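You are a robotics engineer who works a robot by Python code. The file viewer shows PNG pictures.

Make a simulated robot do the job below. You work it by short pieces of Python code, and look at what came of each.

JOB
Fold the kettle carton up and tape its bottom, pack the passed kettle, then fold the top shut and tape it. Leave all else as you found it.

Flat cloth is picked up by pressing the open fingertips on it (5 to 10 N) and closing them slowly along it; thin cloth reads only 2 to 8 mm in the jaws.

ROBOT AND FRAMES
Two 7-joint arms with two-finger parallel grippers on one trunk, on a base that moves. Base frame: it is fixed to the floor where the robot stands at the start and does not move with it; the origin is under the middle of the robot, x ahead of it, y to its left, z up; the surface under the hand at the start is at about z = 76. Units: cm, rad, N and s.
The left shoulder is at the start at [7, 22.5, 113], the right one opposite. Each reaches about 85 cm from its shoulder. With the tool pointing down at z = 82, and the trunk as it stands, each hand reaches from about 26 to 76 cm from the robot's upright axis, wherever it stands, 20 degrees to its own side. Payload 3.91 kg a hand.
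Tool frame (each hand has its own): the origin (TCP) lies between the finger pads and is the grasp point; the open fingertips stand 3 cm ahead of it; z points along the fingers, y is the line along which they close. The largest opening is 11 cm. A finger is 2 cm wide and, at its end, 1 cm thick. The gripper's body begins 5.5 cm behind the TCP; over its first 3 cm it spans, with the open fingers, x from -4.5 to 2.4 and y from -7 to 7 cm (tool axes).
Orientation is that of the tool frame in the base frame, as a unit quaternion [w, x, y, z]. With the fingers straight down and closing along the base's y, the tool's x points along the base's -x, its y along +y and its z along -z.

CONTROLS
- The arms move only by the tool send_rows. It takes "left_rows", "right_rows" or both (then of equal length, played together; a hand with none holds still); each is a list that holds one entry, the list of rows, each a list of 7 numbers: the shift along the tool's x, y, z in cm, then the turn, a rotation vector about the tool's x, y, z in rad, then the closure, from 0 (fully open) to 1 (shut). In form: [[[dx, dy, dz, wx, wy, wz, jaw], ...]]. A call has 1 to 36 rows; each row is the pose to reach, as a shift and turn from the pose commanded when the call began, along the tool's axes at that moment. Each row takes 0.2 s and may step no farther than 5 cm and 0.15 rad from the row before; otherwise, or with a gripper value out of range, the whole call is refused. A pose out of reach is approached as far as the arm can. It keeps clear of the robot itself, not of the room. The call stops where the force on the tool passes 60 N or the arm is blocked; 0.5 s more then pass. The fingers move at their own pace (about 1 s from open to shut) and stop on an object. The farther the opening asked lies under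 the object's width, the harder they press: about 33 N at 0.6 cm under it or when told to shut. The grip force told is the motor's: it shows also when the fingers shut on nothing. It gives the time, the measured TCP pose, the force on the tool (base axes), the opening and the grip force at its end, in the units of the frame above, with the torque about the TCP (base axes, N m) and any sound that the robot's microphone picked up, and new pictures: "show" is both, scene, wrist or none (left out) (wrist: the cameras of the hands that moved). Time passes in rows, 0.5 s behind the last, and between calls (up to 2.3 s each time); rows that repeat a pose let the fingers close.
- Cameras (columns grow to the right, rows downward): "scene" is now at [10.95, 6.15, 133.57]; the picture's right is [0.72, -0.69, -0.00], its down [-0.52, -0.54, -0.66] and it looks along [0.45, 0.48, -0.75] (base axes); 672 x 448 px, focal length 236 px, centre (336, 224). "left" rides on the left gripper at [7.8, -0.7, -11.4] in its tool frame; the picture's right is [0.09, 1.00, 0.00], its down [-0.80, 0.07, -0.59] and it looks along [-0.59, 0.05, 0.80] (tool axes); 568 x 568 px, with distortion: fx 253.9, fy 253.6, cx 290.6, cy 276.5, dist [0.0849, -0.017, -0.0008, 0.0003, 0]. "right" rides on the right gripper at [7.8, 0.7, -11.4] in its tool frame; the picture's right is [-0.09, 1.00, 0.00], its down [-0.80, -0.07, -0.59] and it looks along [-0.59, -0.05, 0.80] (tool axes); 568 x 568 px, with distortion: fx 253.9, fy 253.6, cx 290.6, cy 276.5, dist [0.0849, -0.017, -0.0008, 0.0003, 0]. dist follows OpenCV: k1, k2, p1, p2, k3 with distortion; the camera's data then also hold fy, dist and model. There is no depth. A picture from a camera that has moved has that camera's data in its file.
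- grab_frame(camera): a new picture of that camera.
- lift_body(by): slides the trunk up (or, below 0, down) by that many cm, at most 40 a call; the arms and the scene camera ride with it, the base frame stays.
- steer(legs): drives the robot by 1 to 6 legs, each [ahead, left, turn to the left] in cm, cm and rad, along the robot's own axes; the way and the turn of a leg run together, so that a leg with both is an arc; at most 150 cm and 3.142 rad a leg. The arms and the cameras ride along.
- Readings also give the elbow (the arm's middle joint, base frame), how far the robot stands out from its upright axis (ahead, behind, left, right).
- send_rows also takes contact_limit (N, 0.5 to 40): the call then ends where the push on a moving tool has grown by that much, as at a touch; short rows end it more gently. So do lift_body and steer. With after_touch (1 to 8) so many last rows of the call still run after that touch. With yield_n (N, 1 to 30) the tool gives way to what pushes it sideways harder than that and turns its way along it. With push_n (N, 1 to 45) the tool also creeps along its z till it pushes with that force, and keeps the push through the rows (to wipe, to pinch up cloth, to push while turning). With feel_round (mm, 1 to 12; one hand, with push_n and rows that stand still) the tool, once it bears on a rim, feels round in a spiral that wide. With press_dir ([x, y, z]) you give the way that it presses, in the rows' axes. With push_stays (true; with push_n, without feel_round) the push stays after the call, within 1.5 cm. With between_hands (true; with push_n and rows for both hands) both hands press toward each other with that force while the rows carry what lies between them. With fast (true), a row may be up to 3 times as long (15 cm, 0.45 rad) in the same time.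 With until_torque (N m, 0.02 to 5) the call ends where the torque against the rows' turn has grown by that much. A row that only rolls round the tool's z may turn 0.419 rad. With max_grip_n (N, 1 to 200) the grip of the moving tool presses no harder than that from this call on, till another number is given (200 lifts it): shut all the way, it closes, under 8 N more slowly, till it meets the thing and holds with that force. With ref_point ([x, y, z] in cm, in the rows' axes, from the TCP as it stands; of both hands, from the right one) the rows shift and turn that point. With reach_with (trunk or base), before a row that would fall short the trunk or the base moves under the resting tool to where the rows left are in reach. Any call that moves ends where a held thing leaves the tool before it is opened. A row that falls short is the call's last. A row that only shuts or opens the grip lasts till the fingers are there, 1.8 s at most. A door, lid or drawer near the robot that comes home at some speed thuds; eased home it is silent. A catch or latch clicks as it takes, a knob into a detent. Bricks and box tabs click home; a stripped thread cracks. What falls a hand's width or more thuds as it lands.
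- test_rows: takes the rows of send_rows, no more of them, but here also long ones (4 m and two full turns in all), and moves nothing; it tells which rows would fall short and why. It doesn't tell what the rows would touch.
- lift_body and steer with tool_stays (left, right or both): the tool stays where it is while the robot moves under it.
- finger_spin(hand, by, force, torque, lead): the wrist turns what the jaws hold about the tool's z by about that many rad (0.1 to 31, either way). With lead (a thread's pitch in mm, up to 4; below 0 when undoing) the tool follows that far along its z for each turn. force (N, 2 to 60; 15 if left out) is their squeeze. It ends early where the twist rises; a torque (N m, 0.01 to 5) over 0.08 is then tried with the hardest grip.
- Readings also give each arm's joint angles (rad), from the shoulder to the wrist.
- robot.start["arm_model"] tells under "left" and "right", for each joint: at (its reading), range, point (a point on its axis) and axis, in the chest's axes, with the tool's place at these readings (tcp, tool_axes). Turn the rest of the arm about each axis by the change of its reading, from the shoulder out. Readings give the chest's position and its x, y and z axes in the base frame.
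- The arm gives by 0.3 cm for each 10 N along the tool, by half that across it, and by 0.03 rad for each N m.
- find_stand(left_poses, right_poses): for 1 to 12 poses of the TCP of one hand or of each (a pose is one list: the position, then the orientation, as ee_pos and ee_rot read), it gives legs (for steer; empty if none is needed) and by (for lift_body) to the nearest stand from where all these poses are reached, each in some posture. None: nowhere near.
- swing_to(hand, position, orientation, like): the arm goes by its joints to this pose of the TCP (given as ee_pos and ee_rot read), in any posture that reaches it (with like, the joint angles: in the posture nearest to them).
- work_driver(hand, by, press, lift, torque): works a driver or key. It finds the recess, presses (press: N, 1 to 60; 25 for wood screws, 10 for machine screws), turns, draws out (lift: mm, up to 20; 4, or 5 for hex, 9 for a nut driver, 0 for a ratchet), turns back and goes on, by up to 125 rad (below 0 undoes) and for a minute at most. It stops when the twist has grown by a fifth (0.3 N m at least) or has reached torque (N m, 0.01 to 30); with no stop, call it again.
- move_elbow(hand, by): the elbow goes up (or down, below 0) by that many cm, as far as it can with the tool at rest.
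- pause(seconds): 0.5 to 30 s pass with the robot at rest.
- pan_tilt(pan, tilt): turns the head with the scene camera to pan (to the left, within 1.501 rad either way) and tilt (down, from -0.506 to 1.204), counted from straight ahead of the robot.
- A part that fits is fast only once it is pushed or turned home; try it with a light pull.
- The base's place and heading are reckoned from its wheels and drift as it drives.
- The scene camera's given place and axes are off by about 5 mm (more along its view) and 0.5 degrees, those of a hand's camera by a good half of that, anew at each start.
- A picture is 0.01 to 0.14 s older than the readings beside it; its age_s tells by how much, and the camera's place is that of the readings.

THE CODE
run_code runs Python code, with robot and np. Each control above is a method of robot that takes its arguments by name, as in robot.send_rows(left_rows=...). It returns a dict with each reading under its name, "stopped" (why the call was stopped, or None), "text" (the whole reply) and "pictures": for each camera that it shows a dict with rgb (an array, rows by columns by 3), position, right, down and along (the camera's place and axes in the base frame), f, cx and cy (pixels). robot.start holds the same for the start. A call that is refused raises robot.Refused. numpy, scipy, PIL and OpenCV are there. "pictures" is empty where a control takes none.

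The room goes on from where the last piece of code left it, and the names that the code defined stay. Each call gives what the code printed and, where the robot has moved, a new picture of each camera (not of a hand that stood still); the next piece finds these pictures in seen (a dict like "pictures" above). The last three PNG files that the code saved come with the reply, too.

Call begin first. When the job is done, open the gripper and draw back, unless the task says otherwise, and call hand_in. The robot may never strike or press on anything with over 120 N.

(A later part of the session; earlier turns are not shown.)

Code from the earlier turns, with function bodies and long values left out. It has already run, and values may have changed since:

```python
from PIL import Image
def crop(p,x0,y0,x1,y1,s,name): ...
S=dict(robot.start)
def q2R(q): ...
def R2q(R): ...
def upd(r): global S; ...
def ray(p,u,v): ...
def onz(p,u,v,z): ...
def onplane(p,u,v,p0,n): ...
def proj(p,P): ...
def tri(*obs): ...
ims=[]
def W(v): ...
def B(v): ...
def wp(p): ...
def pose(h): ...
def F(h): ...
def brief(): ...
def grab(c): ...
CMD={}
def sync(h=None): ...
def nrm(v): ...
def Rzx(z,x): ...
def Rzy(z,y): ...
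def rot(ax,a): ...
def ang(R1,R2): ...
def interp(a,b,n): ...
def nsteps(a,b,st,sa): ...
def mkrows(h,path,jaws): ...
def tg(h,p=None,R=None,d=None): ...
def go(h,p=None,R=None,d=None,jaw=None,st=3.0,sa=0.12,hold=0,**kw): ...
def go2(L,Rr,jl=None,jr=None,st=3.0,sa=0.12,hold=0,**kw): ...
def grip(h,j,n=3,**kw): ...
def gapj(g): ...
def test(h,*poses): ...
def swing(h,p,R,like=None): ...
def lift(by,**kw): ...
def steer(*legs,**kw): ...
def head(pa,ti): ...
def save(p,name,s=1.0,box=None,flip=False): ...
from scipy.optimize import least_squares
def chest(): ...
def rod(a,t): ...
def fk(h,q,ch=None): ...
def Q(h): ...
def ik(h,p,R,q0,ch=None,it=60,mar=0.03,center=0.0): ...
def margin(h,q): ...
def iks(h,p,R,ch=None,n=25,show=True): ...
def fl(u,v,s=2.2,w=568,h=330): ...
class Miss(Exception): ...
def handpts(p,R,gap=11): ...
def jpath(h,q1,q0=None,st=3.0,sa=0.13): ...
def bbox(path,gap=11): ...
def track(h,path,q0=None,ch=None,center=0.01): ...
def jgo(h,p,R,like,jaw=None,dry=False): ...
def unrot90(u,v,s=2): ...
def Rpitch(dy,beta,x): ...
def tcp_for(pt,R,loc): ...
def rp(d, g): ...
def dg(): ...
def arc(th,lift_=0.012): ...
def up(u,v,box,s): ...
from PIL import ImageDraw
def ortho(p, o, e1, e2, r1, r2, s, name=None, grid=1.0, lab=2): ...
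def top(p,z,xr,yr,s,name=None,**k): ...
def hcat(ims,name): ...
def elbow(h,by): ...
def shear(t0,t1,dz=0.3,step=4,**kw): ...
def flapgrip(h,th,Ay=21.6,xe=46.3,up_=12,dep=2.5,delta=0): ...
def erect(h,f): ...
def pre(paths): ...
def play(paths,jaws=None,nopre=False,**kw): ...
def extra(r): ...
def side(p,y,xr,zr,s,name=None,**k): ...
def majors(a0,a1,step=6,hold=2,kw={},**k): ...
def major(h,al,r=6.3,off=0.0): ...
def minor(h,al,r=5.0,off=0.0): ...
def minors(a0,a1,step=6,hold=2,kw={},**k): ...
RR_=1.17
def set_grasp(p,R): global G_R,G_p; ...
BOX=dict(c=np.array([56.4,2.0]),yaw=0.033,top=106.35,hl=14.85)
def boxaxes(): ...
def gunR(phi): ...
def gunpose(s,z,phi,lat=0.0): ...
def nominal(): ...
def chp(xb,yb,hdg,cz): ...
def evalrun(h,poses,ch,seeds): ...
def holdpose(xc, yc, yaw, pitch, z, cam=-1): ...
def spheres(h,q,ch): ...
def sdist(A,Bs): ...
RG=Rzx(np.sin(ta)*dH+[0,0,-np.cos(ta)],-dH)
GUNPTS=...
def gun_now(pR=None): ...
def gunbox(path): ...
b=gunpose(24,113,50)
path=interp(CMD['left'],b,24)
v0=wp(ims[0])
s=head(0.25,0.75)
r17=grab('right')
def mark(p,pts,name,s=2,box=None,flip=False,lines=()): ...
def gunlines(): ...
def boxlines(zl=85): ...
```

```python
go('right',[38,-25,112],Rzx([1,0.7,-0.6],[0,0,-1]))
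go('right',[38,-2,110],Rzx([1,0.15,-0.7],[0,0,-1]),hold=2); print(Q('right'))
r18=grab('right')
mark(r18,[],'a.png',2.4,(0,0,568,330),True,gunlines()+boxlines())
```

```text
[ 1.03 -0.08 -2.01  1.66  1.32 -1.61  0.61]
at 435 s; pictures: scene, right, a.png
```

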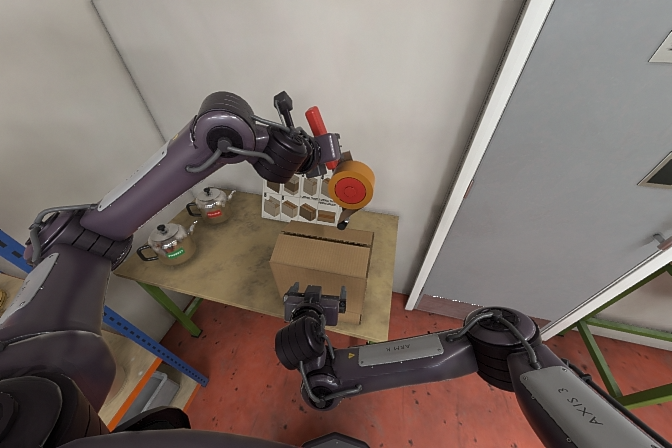

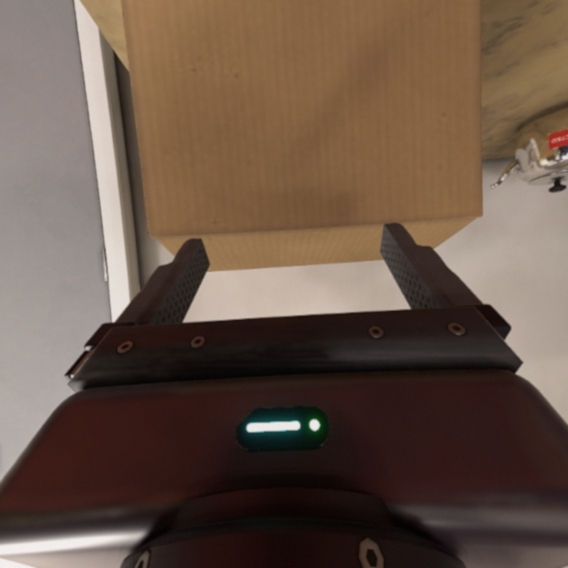

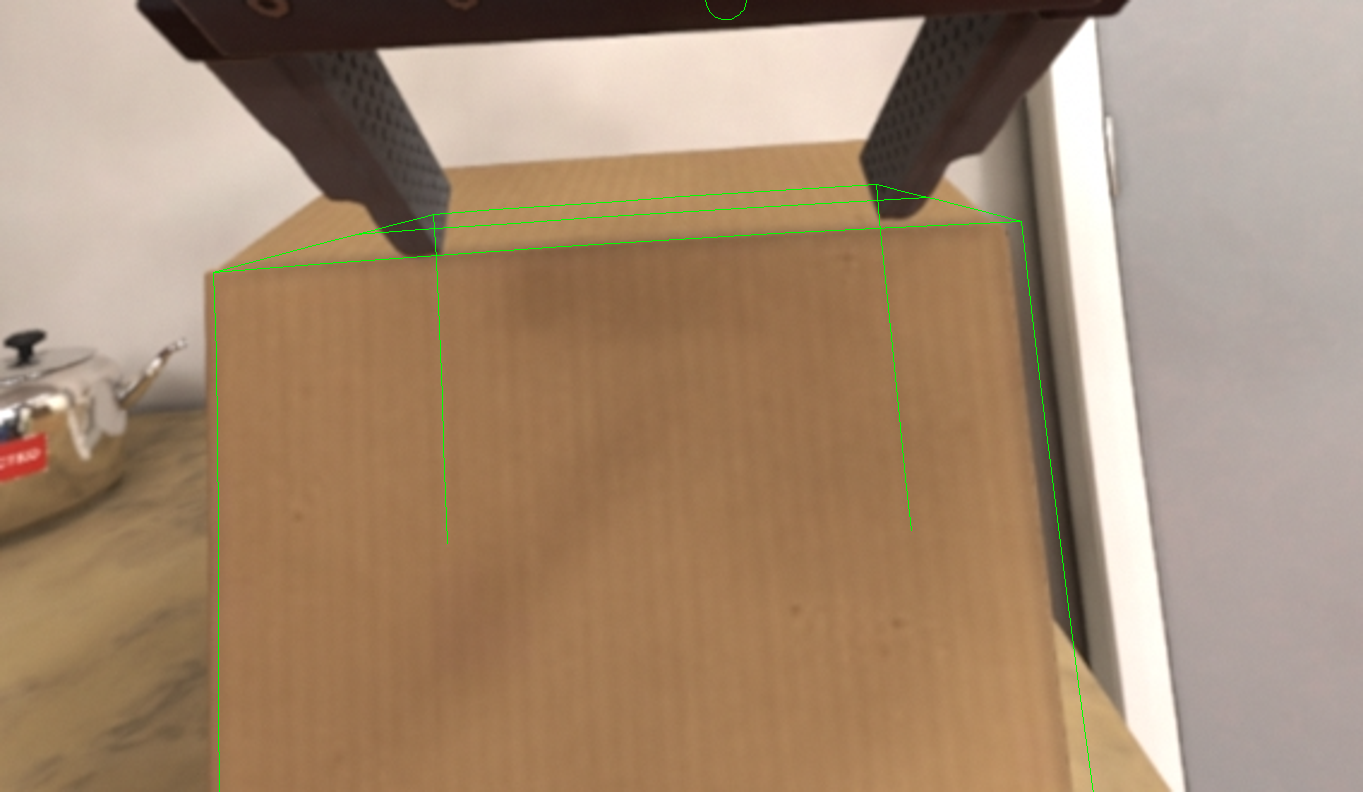

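```python
def fitbox(obs,free=('x','y','yaw','top','hl','hw'),init=None):
    P=dict(x=BOX['c'][0],y=BOX['c'][1],yaw=BOX['yaw'],top=BOX['top'],hl=14.8,hw=9.05); P.update(init or {})
    def res(v):
        D=dict(P); D.update(zip(free,v)); a=D['yaw']; t=np.array([-np.sin(a),np.cos(a),0]); hh=np.array([np.cos(a),np.sin(a),0]); out=[]
        for p,(sl,sw,dz),uv in obs:
            X=np.array([D['x'],D['y'],D['top']+dz])+sl*D['hl']*t+sw*D['hw']*hh; out+=list(proj(p,X)[0]-uv)
        return out
    r=least_squares(res,[P[k] for k in free]); print({k:round(float(x),3) for k,x in zip(free,r.x)},np.array(r.fun)); P.update(zip(free,r.x)); return P
f24=lambda u,v:fl(u,v,2.4)
obs=[(r18,(1,-1,0),f24(205,273)),(r18,(-1,-1,0),f24(1004,224)),(r17,(-1,-1,0),f24(472,348)),(r17,(-1,1,0),f24(801,307)),(r17,(1,-1,0),f24(463,302))]
Pb=fitbox(obs); Pb=fitbox(obs,('x','y','yaw','top'),dict(hl=14.7))
```

```text
{'x': 56.337, 'y': 2.416, 'yaw': 0.038, 'top': 106.429, 'hl': 14.553, 'hw': 9.301} [ 0.08  0.23  0.16  1.43  0.19 -1.19  0.02  0.16 -0.34 -2.22]
{'x': 56.256, 'y': 2.432, 'yaw': 0.035, 'top': 106.414} [ 0.25  0.41 -0.41  1.52 -1.01 -1.28  1.75 -0.32 -1.33 -2.11]
at 435 s; pictures: none, as the robot has not moved
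```

```python
BOX.update(c=np.array([56.25,2.42]),yaw=0.036,top=106.3,hl=14.8)
L=BOX['hl']; T=BOX['top']; ch=chest()
for yc,yaw,pit in ((2,0.6,0.45),(3,0.6,0.42),(4,0.5,0.42),(2,0.45,0.42)):
    hp=holdpose(56.25,yc,yaw,pit,106.3); qr,ep,ea,_=ik('right',*hp,[0.5,0.3,-0.5,1.2,0,-0.5,0.3],ch,center=0.02)
    out=[]; q=Q('left')
    for k in [(-10,113,-5),(-L-2,110,-15),(-L-RR_,T-6.5,-22),(-L-RR_,T-6.5,-30),(-L-RR_,T,-22),(-L,T+RR_,-10),(-10,T+RR_,-10)]:
        q,e1,e2,_=ik('left',*gunpose(*k),q,ch,center=0.02); out.append((round(sdist(spheres('left',q,ch),spheres('right',qr,ch)),1),round(margin('left',q),2)))
    print(yc,yaw,qr,round(ep,2),out)
hp=holdpose(56.25,3,0.6,0.42,112)
go('right',[42,-6,113],hp[1]); go('right',*hp,hold=2); brief(); print(Q('right'))
```

```text
2 0.6 [ 0.53  0.03 -1.03  1.38  0.11 -0.64  0.5 ] 0.01 [(13.3, 0.08), (12.6, 0.04), (5.3, 0.15), (6.4, 0.12), (9.9, 0.31), (9.5, 0.53), (8.1, 0.58)]
3 0.6 [ 0.53  0.   -1.04  1.35  0.15 -0.6   0.48] 0.01 [(13.8, 0.08), (13.5, 0.04), (6.4, 0.15), (7.3, 0.12), (10.5, 0.31), (10.4, 0.53), (8.8, 0.58)]
4 0.5 [ 0.54 -0.07 -1.11  1.28  0.33 -0.65  0.45] 0.0 [(14.5, 0.08), (15.7, 0.04), (8.8, 0.15), (8.9, 0.12), (9.9, 0.31), (11.5, 0.53), (10.0, 0.58)]
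2 0.45 [ 0.51 -0.04 -1.11  1.33  0.39 -0.67  0.42] 0.01 [(14.3, 0.08), (15.5, 0.04), (9.2, 0.15), (9.2, 0.12), (10.4, 0.31), (11.8, 0.53), (9.6, 0.58)]
left: p [ 56.48   0.31 138.05] z [ 0.91 -0.12 -0.4 ] y [ 0.03 -0.94  0.34] F [-0.57 -0.12 -3.9 ] T [ 0.19  0.01 -0.02] gap 2.18 grip 32.9 elb [ 22.59  28.11 136.4 ]
right: p [ 54.36   1.81 113.98] z [ 0.75  0.52 -0.41] y [-0.57  0.82 -0.  ] F [-0.96 -0.62 -0.1 ] T [-0.02  0.01  0.  ] gap 10.96 grip 0.1 elb [ 23.41 -40.23 119.08]
t 439.4 stopped None base [ -3.66 -16.69] 0.002 chest z 140.79
[ 0.74  0.11 -1.19  1.48  0.06 -0.76  0.79]
at 439 s; pictures: scene, right
```

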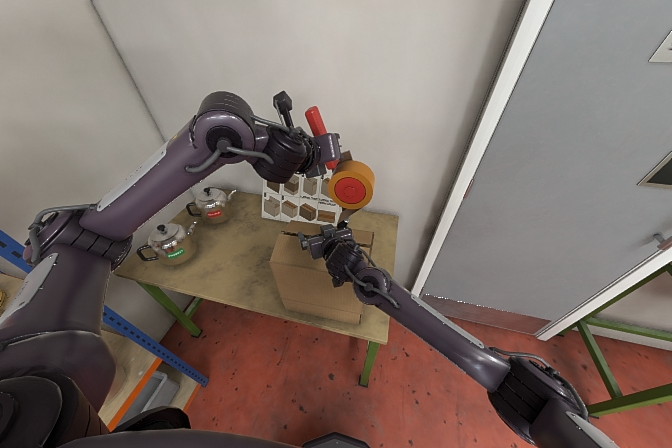

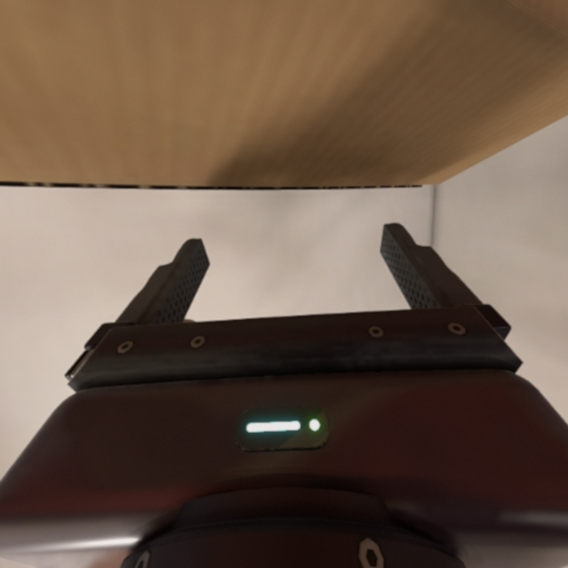

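```python
def tipz(h,cam=-1):
    p,R=pose(h); return [round(float((p+R@np.array([-cam,y,3]))[2]),2) for y in (-6,6)]
r=go('right',*holdpose(56.25,3,0.6,0.42,106.9),st=0.4,hold=3,contact_limit=14); print(tipz('right'),F('right'))
for i in range(8):
    go('right',d=[0,0,-0.15],hold=3); print(tipz('right'),F('right'),W(S['right_torque']))
    if F('right')[2]>12.5: break
s=grab('scene'); mark(s,[],'b.png',4,(220,150,450,340),False,[])
```

```text
[107.1, 107.09] [-0.23 -0.34  5.2 ]
[106.96, 106.94] [ 0.85 -0.3   5.4 ] [ 0.07 -0.09 -0.01]
[106.75, 106.73] [ 0.15 -0.48  6.3 ] [ 0.1  -0.11 -0.01]
[106.63, 106.62] [-0.25  0.19  5.8 ] [ 0.1  -0.11 -0.02]
[106.56, 106.54] [0.04 0.41 6.2 ] [ 0.11 -0.11  0.02]
[106.39, 106.37] [-0.53  0.29  7.  ] [ 0.1  -0.14  0.01]
[106.21, 106.2] [-0.28  0.1   7.  ] [ 0.1  -0.17 -0.01]
[106.18, 106.17] [0.48 0.15 8.8 ] [ 0.09 -0.2  -0.01]
[106.17, 106.16] [-0.56  0.51 11.5 ] [ 0.09 -0.29  0.  ]
at 450 s; pictures: scene, right, b.png
```

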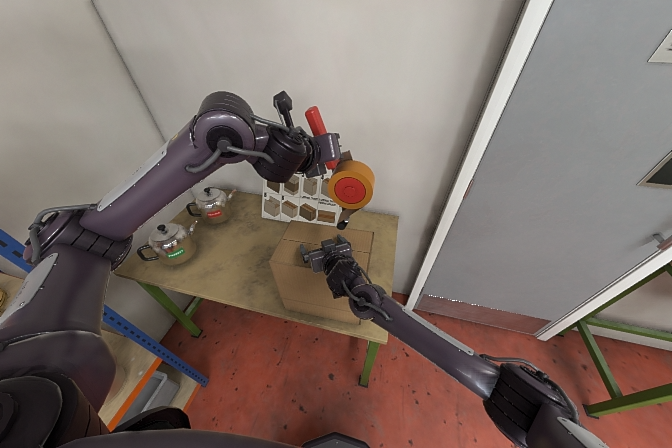

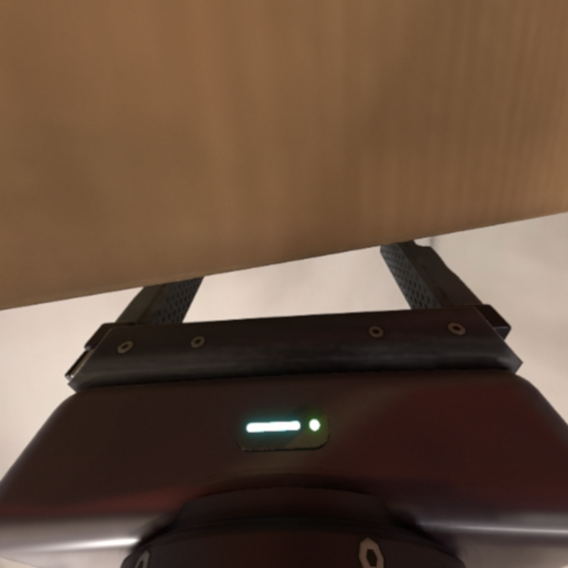

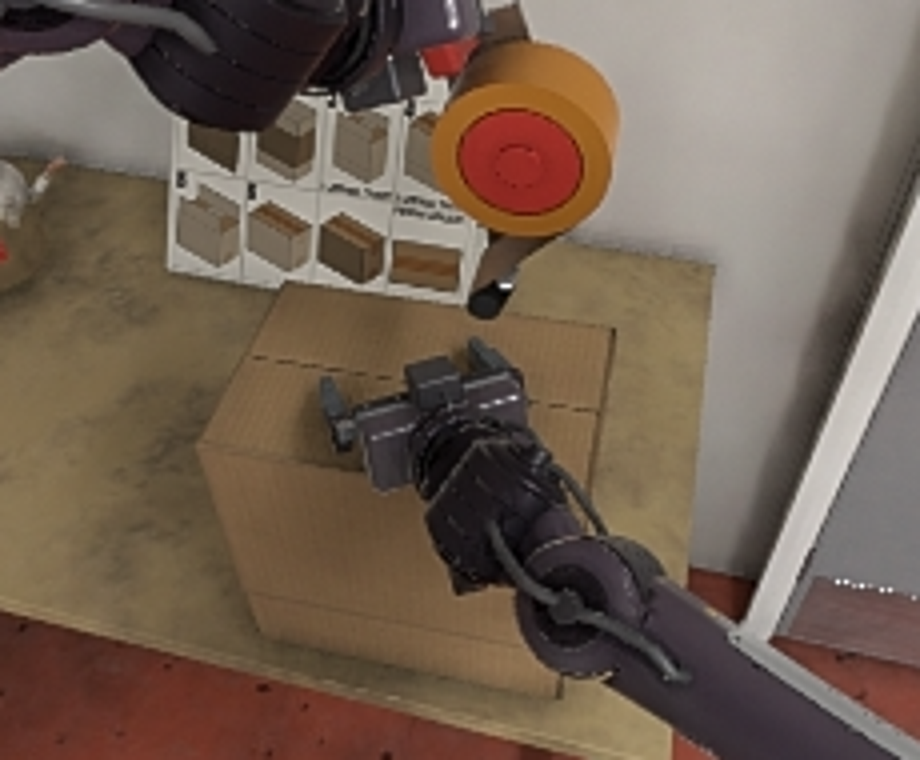

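```python
go('right',d=[0,0,-0.12],hold=3); print(tipz('right'),F('right'))
BOX['top']=106.25; T=BOX['top']
def gpath(keys,st=1.5,sa=5.0):
    out=[]
    for a,b in zip(keys[:-1],keys[1:]):
        a=np.array(a,float);b=np.array(b,float); n=max(1,int(np.ceil(max(np.hypot(*(b-a)[:2])/st,abs(b[2]-a[2])/sa))))
        out+=[gunpose(*(a+(b-a)*i/n)) for i in range(1,n+1)]
    return out
appr=[(-6,118,10),(-12,112,-8),(-L-3,109,-20),(-L-3,T-6.5,-28)]
P1=gpath(appr,st=2.5)
test('left',*P1)
test('left',*(P1[::2]+gpath([(-L-3,T-6.5,-28),(-L-RR_,T-6.5,-28),(-L-RR_,T,-25),(-L,T+RR_,-12),(-9,T+RR_,-5)],st=2)))
```

```text
[106.16, 106.17] [-0.09  0.35 13.7 ]
every row is in reach
every row is in reach
at 451 s; pictures: scene
```

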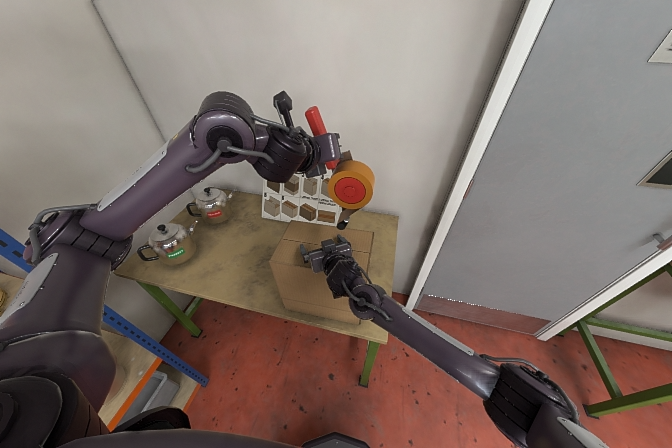

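```python
def gstate():
    c,Rg=gun_now(); t,hh=boxaxes(); d=c-np.r_[BOX['c'],0]; u=Rg[:,0]
    return np.array([d@t,c[2],np.degrees(np.arctan2(-u@t,-u[2])),d@hh])
def gshow(tag=''):
    t,hh=boxaxes(); f=F('left')+[0,0,4.4]; fr=F('right')
    print(tag,'s,z,phi,lat',gstate(),'Fgun(t,z,h)',np.array([f@t,f[2],f@hh]),'Fhold',np.array([fr@t,fr[2],fr@hh]),'gap',S['left_finger_gap'])
P1=gpath(appr,st=1.5,sa=4)
play({'left':P1+[P1[-1]]*3}); gshow(); print(Q('left'),Q('right'),sdist(spheres('left',Q('left'),chest()),spheres('right',Q('right'),chest())))
s=grab('scene'); mark(s,[],'b.png',4,(240,140,470,340),False,gunlines())
```

```text
s,z,phi,lat [-17.57  99.63 -28.04   0.32] Fgun(t,z,h) [ 0.22  0.9  -0.02] Fhold [-0.61 12.1   0.73] gap 2.18
[ 1.63 -0.21 -1.92  1.23 -1.36 -0.98 -0.21] [ 0.72  0.09 -1.29  1.35  0.18 -0.62  0.78] 6.104770854266602
at 456 s; pictures: scene, left, b.png
```

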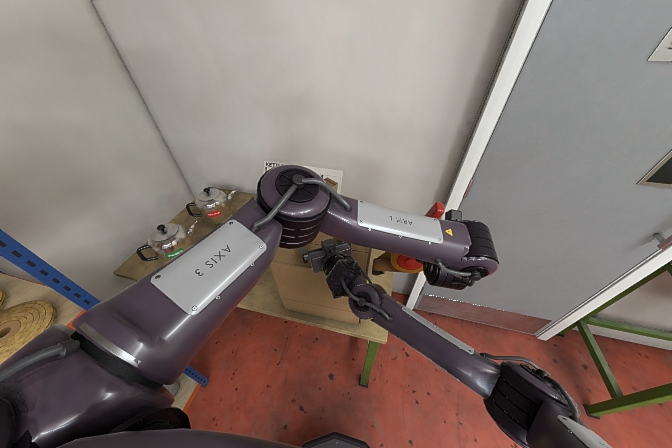

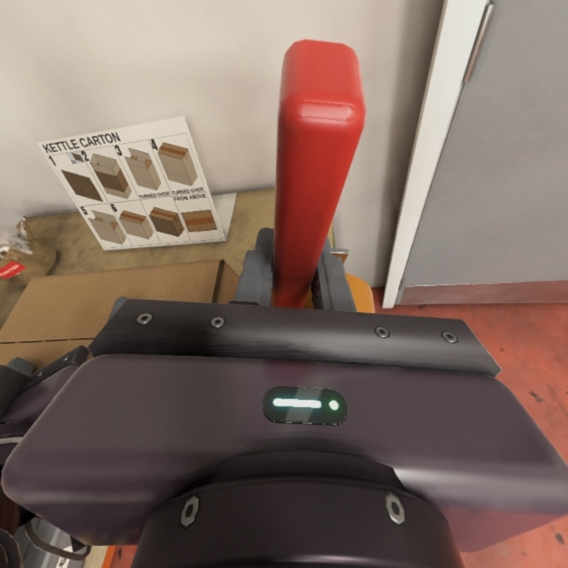

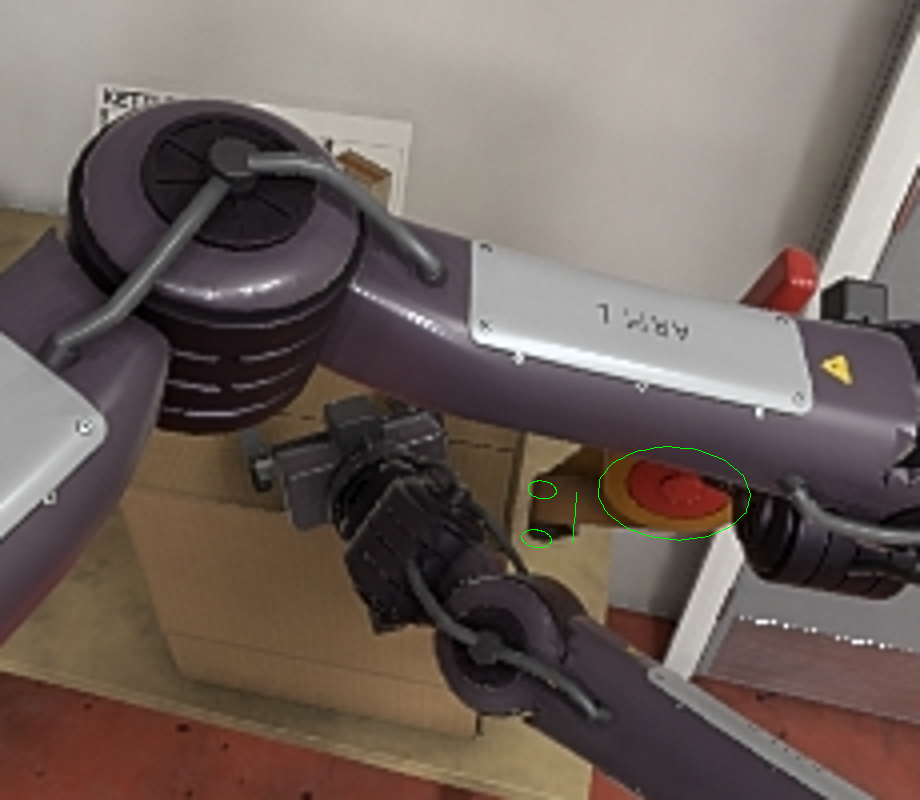

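```python
G=[-17.8,T-6.5,-28.0,-0.2]
def gset(s=None,z=None,phi=None,lat=None,hold=3,n=None,show=True,**kw):
    a=np.array(G,float); b=np.array([x if x is not None else y for x,y in zip((s,z,phi,lat),G)],float)
    n=n or max(1,int(np.ceil(max(np.hypot(*(b-a)[:2])/0.5,abs(b[2]-a[2])/2.5))))
    r=play({'left':[gunpose(*(a+(b-a)*i/n)) for i in range(1,n+1)]+[gunpose(*b)]*hold},**kw); G[:]=list(b)
    if show: gshow('cmd %s'%np.array(G))
    return r
def fg():
    t,hh=boxaxes(); f=F('left')+[0,0,4.4]; return np.array([f@t,f[2],f@hh])
gset(s=-16.8)
for i in range(12):
    gset(s=G[0]+0.2,hold=4)
    if fg()[0]<-4.5: break
s=grab('scene'); mark(s,[],'b.png',6,(320,220,450,320),False,[])
```

```text
cmd [-16.8   99.75 -28.    -0.2 ] s,z,phi,lat [-16.57  99.8  -28.04   0.05] Fgun(t,z,h) [0.3  1.3  0.33] Fhold [ 0.67 12.4  -0.06] gap 2.18
cmd [-16.6   99.75 -28.    -0.2 ] s,z,phi,lat [-16.56  99.75 -27.74  -0.03] Fgun(t,z,h) [-1.    0.6   0.36] Fhold [ 0.91 12.4  -0.4 ] gap 2.18
cmd [-16.4   99.75 -28.    -0.2 ] s,z,phi,lat [-16.43  99.56 -27.22   0.18] Fgun(t,z,h) [-1.3  -0.1   0.03] Fhold [-0.07 10.3   0.19] gap 2.18
cmd [-16.2   99.75 -28.    -0.2 ] s,z,phi,lat [-16.56  99.63 -27.09  -0.08] Fgun(t,z,h) [-3.1   1.9  -0.03] Fhold [ 0.8  12.1  -0.12] gap 2.18
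  >> heard: rip
cmd [-16.    99.75 -28.    -0.2 ] s,z,phi,lat [-16.45  99.5  -26.76   0.06] Fgun(t,z,h) [-3.16  0.3  -0.16] Fhold [ 0.08 12.4   0.35] gap 2.18
cmd [-15.8   99.75 -28.    -0.2 ] s,z,phi,lat [-16.46  99.46 -26.43  -0.  ] Fgun(t,z,h) [-5.    0.4  -0.67] Fhold [-0.02 11.3   0.32] gap 2.18
at 462 s; pictures: scene, left, b.png
```

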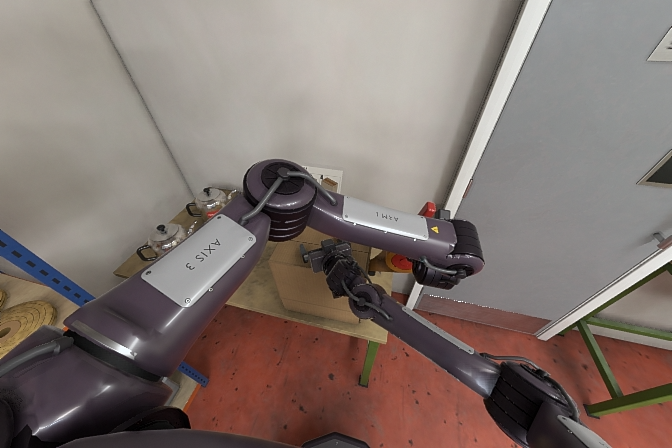

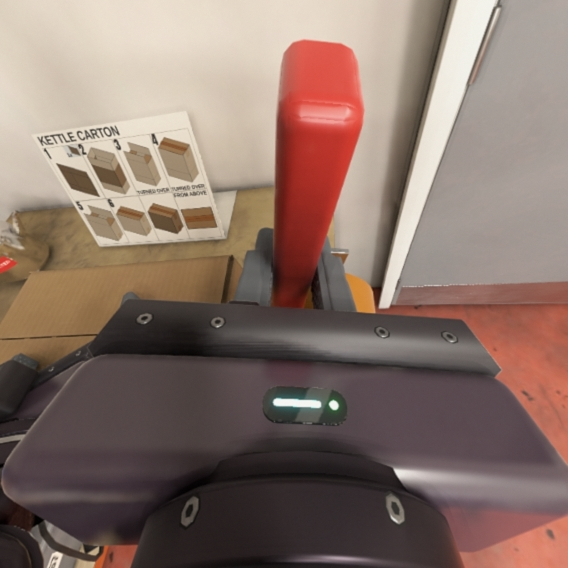

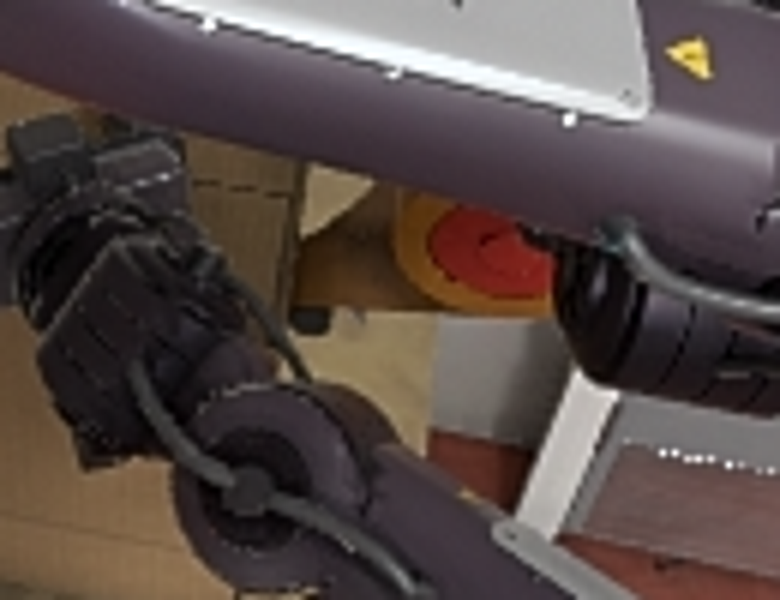

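```python
for z in (101.2,102.7,104.2,105.4):
    gset(z=z,hold=3)
    if abs(fg()[0])>9 or abs(fg()[1])>9: break
s=grab('scene'); mark(s,[],'b.png',6,(320,220,450,320),False,[])
```

```text
cmd [-15.8 101.2 -28.   -0.2] s,z,phi,lat [-16.49 100.75 -26.38  -0.12] Fgun(t,z,h) [-4.88 -0.4   0.13] Fhold [-0.41 12.6  -0.05] gap 2.18
cmd [-15.8 102.7 -28.   -0.2] s,z,phi,lat [-16.38 102.42 -26.48  -0.02] Fgun(t,z,h) [-4.58  0.7   1.  ] Fhold [ 0.56 11.6   0.22] gap 2.18
  >> heard: rip
cmd [-15.8 104.2 -28.   -0.2] s,z,phi,lat [-16.42 103.84 -26.51  -0.02] Fgun(t,z,h) [-4.81  0.5  -0.6 ] Fhold [ 0.11 11.3  -0.28] gap 2.18
  >> heard: rip
cmd [-15.8 105.4 -28.   -0.2] s,z,phi,lat [-16.36 105.19 -26.59   0.03] Fgun(t,z,h) [-4.92  0.6   0.76] Fhold [-0.24 11.1   0.34] gap 2.18
at 468 s; pictures: scene, left, b.png
```

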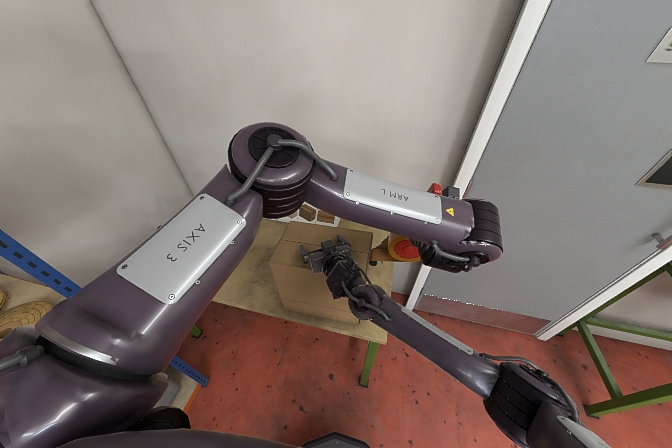

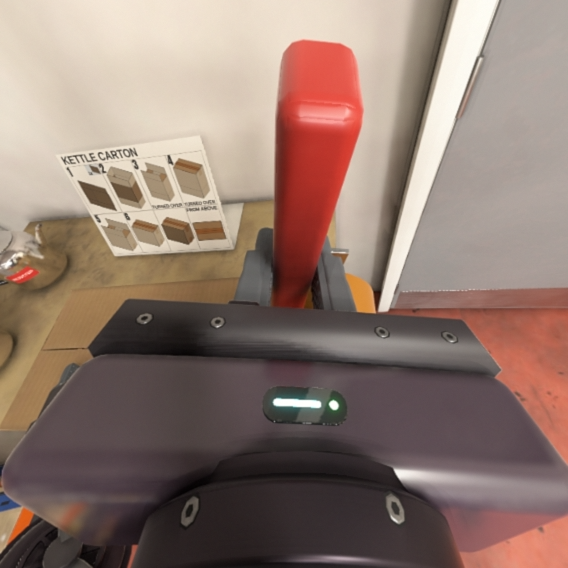

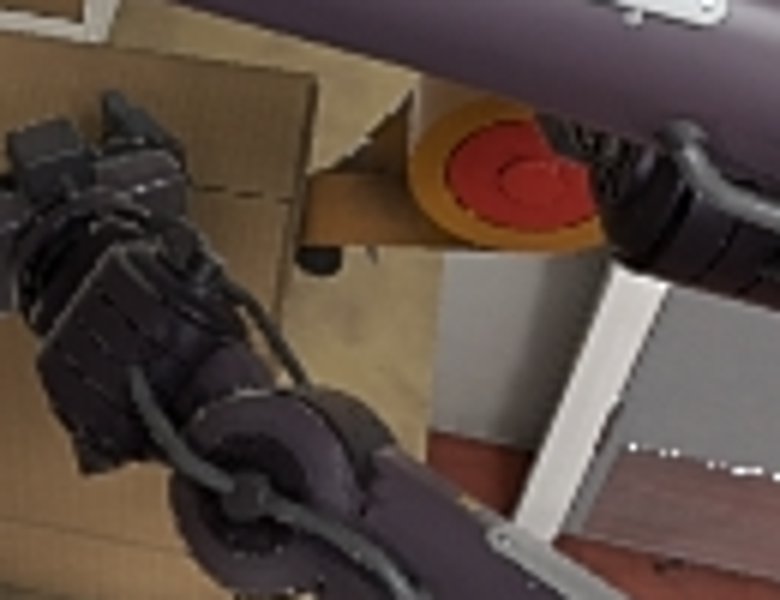

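```python
for s_,z,ph in ((-15.75,106.0,-26),(-15.55,106.5,-24),(-15.3,106.9,-22),(-14.9,107.15,-20),(-14.4,107.3,-18),(-13.7,107.35,-16)):
    gset(s=s_,z=z,phi=ph,hold=3)
    if np.linalg.norm(fg())>11: break
s=grab('scene'); mark(s,[],'b.png',6,(320,210,450,310),False,[])
```

```text
cmd [-15.75 106.   -26.    -0.2 ] s,z,phi,lat [-16.35 105.76 -24.66  -0.15] Fgun(t,z,h) [-4.98  0.6   0.09] Fhold [-0.56 11.6  -0.76] gap 2.18
  >> heard: rip
cmd [-15.55 106.5  -24.    -0.2 ] s,z,phi,lat [-16.01 106.54 -23.33  -0.06] Fgun(t,z,h) [-3.59  2.7  -0.98] Fhold [ 0.13 11.5  -0.06] gap 2.18
cmd [-15.3 106.9 -22.   -0.2] s,z,phi,lat [-15.42 106.88 -21.87   0.06] Fgun(t,z,h) [-2.5   5.3   1.17] Fhold [ 0.33 11.5  -0.84] gap 2.18
cmd [-14.9  107.15 -20.    -0.2 ] s,z,phi,lat [-15.1  107.1  -19.5    0.16] Fgun(t,z,h) [-4.75  4.1   0.61] Fhold [ 0.17 11.8  -0.15] gap 2.18
cmd [-14.4 107.3 -18.   -0.2] s,z,phi,lat [-13.85 107.29 -19.11  -0.05] Fgun(t,z,h) [0.97 3.4  0.27] Fhold [ 0.52 11.6  -0.23] gap 2.18
cmd [-13.7  107.35 -16.    -0.2 ] s,z,phi,lat [-13.28 107.36 -16.57  -0.05] Fgun(t,z,h) [-0.37  6.3   0.39] Fhold [ 0.46 12.2  -0.36] gap 2.18
at 474 s; pictures: scene, left, b.png
```

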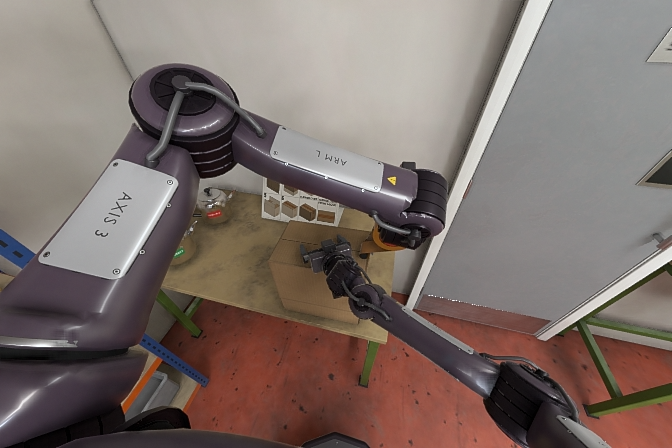

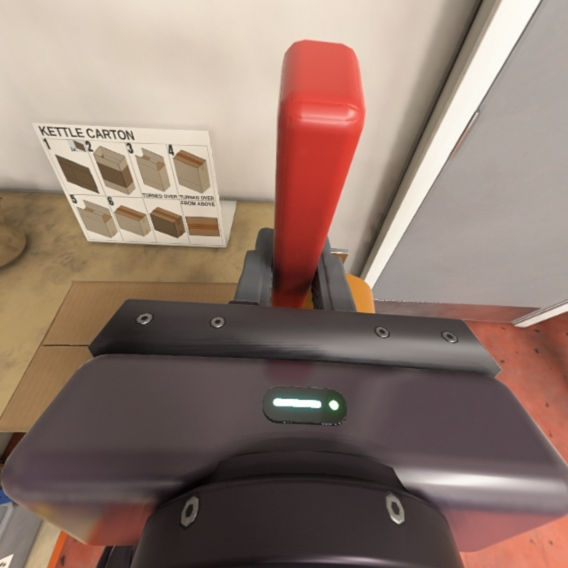

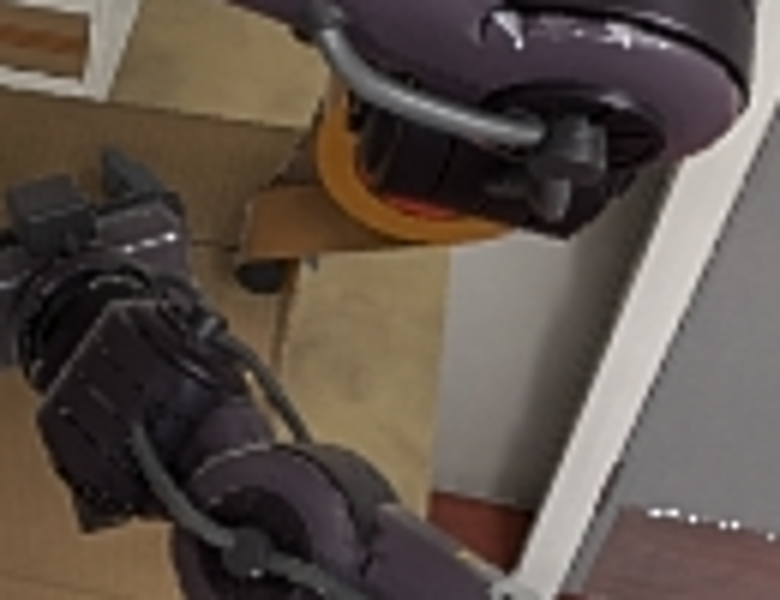

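```python
gset(s=-12.7,phi=-13); gset(s=-11.8,phi=-10)
for i in range(3):
    go('right',d=[0,0,0.3],hold=3); print(tipz('right'),F('right')); gshow()
go('right',d=[0,0,1.5],st=0.5,hold=3); print(tipz('right'),F('right')); gshow()
s=grab('scene'); mark(s,[],'b.png',5,(250,190,450,330),False,[])
```

```text
>> heard: rip
cmd [-12.7  107.35 -13.    -0.2 ] s,z,phi,lat [-12.28 107.32 -13.61  -0.07] Fgun(t,z,h) [-1.6   6.4  -0.84] Fhold [ 0.  12.1  0. ] gap 2.18
cmd [-11.8  107.35 -10.    -0.2 ] s,z,phi,lat [-11.38 107.38 -10.64  -0.23] Fgun(t,z,h) [-0.11  6.8  -0.26] Fhold [-0.28 11.1  -0.11] gap 2.18
[106.27, 106.27] [0.01 0.63 7.7 ]
 s,z,phi,lat [-11.37 107.38 -10.55  -0.22] Fgun(t,z,h) [-0.89  7.1  -0.46] Fhold [0.63 7.7  0.03] gap 2.18
[106.36, 106.36] [0.1  0.28 3.  ]
 s,z,phi,lat [-11.34 107.4  -10.58  -0.12] Fgun(t,z,h) [-0.68  8.2  -1.02] Fhold [0.28 3.   0.11] gap 2.18
[106.24, 106.22] [-0.32  0.   -0.2 ]
 s,z,phi,lat [-11.32 107.39 -10.55  -0.04] Fgun(t,z,h) [-0.47  7.2  -0.72] Fhold [ 0.02 -0.2  -0.32] gap 2.18
[108.05, 108.02] [ 0.17  0.47 -0.9 ]
 s,z,phi,lat [-11.32 107.39 -10.55  -0.04] Fgun(t,z,h) [-1.12  8.3  -0.44] Fhold [ 0.47 -0.9   0.18] gap 2.18
at 480 s; pictures: scene, right, left, b.png
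```

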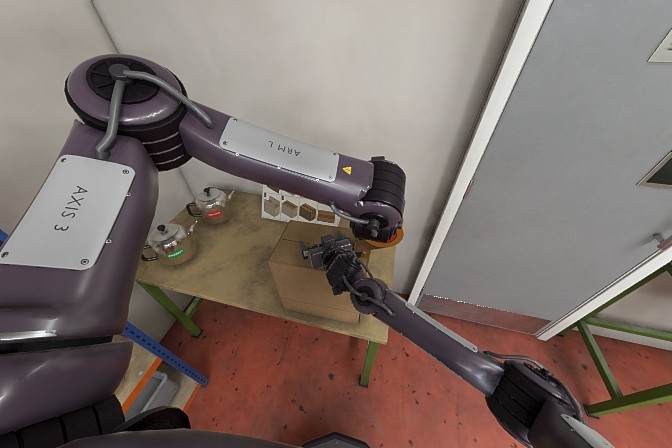

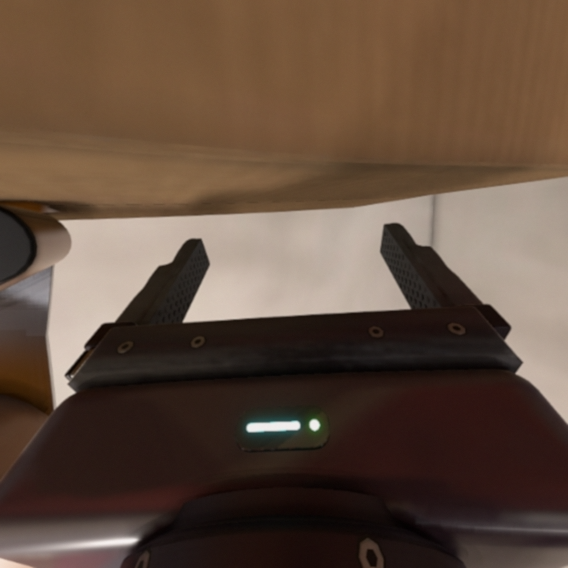

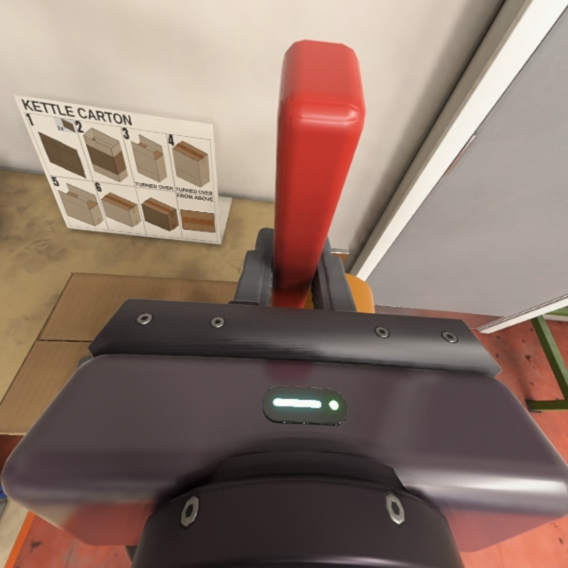

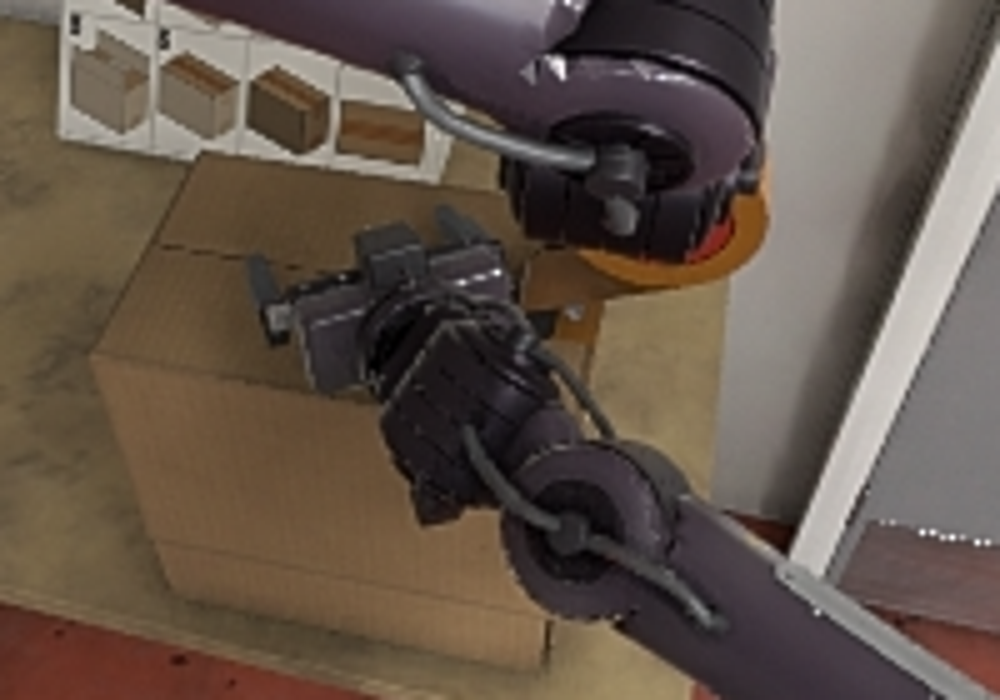

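```python
go('right',*holdpose(50,0,0.55,0.42,108.3),st=1.5)
go('right',*holdpose(49.7,-2,0.2,0.42,108),st=1.5,sa=0.08,hold=1)
r=go('right',*holdpose(49.7,-2,0.2,0.42,106.6),st=0.3,hold=3,contact_limit=8); print(tipz('right'),F('right'))
for i in range(8):
    go('right',d=[0,0,-0.15],hold=3); print(tipz('right'),F('right'),W(S['right_torque']))
    if F('right')[2]>9: break
gshow(); print(Q('right'))
keys=[G[:3],(-5,107.35,2),(5,107.35,22),(L,107.35,45),(L+1.2,106,66),(L+1.2,T-7,68),(L+1.2,T-7,20)]
PP=gpath(keys,st=2.5,sa=8); print(len(PP)); test('left',*PP)
```

```text
[106.57, 106.5] [-0.57  0.2  -0.3 ]
[106.46, 106.39] [-0.35 -0.09  0.4 ] [-0.01  0.01 -0.03]
[106.23, 106.26] [-0.17 -0.47  3.6 ] [ 0.08 -0.08  0.01]
[106.22, 106.25] [0.29 0.53 6.4 ] [ 0.05 -0.12 -0.01]
[106.21, 106.24] [0.44 0.06 8.3 ] [ 0.07 -0.18  0.01]
[106.22, 106.26] [-0.66  0.55 11.6 ] [ 0.04 -0.32  0.01]
 s,z,phi,lat [-11.39 107.35 -10.67  -0.11] Fgun(t,z,h) [-0.33  7.5   0.3 ] Fhold [ 0.57 11.6  -0.64] gap 2.18
[ 0.74  0.04 -1.65  1.47  0.98 -1.04  0.59]
23
every row is in reach
at 490 s; pictures: scene, right
```

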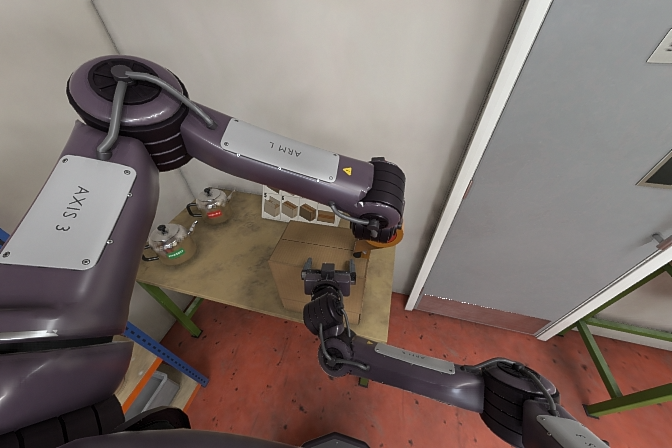

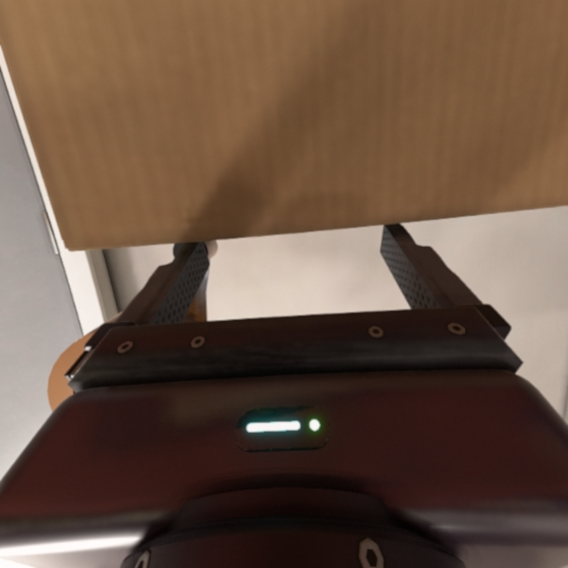

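```python
def phi_of(s): return float(np.interp(s,[-11.8,-5,5,L],[-10,2,22,42]))
def run_top(s1,step=1.3,target=7.0):
    while G[0]<s1-1e-6:
        f=fg()[1]; st=gstate(); s_=min(s1,G[0]+step)
        gset(s=s_,z=G[1]+float(np.clip((f-target)/45,-0.12,0.12)),phi=phi_of(s_),lat=G[3]-float(np.clip(st[3]*0.4,-0.1,0.1)),hold=2,n=4)
        if np.linalg.norm(fg())>16: raise Miss('force')
run_top(0)
s=grab('scene'); mark(s,[],'b.png',5,(250,190,450,330),False,[])
```

```text
cmd [-10.5  107.36  -7.71  -0.16] s,z,phi,lat [-10.1  107.41  -8.37  -0.06] Fgun(t,z,h) [-0.72  7.1   1.01] Fhold [ 1.19 11.2  -0.29] gap 2.18
  >> heard: rip
cmd [ -9.2  107.36  -5.41  -0.13] s,z,phi,lat [ -8.76 107.46  -5.5    0.13] Fgun(t,z,h) [ 0.34  7.2  -1.69] Fhold [ 0.1  10.8   0.57] gap 2.18
cmd [ -7.9  107.37  -3.12  -0.18] s,z,phi,lat [ -7.47 107.46  -3.29   0.05] Fgun(t,z,h) [-0.24  6.1  -0.2 ] Fhold [ 0.55 12.9  -0.32] gap 2.18
  >> heard: rip
cmd [ -6.6  107.35  -0.82  -0.2 ] s,z,phi,lat [ -6.33 107.48  -0.6    0.03] Fgun(t,z,h) [-0.02  7.7  -0.76] Fhold [ 0.19 11.7   1.15] gap 2.18
cmd [ -5.3  107.36   1.47  -0.22] s,z,phi,lat [ -5.17 107.45   2.02  -0.01] Fgun(t,z,h) [ 0.03 10.1  -1.17] Fhold [ 0.74 12.2   0.29] gap 2.18
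  >> heard: rip
cmd [ -4.   107.43   4.    -0.21] s,z,phi,lat [ -3.79 107.42   4.36  -0.12] Fgun(t,z,h) [-0.41  7.3  -0.59] Fhold [-0.29 10.8   0.74] gap 2.18
  >> heard: rip
cmd [ -2.7  107.44   6.6   -0.16] s,z,phi,lat [ -2.46 107.53   6.9    0.02] Fgun(t,z,h) [0.  7.1 0. ] Fhold [ 0.86 11.8   0.55] gap 2.18
cmd [ -1.4  107.44   9.2   -0.17] s,z,phi,lat [ -1.29 107.48   9.73  -0.1 ] Fgun(t,z,h) [-0.41  9.   -0.59] Fhold [ 0.47 11.7   1.26] gap 2.18
  >> heard: rip
cmd [ -0.1  107.49  11.8   -0.13] s,z,phi,lat [  0.03 107.53  12.39  -0.06] Fgun(t,z,h) [0.69 7.3  0.16] Fhold [ 0.11 12.2   0.26] gap 2.18
cmd [  0.   107.49  12.    -0.1 ] s,z,phi,lat [  0.18 107.48  12.29  -0.04] Fgun(t,z,h) [-1.41  8.    0.31] Fhold [-0.36 12.    0.93] gap 2.18
at 503 s; pictures: scene, left, b.png
```

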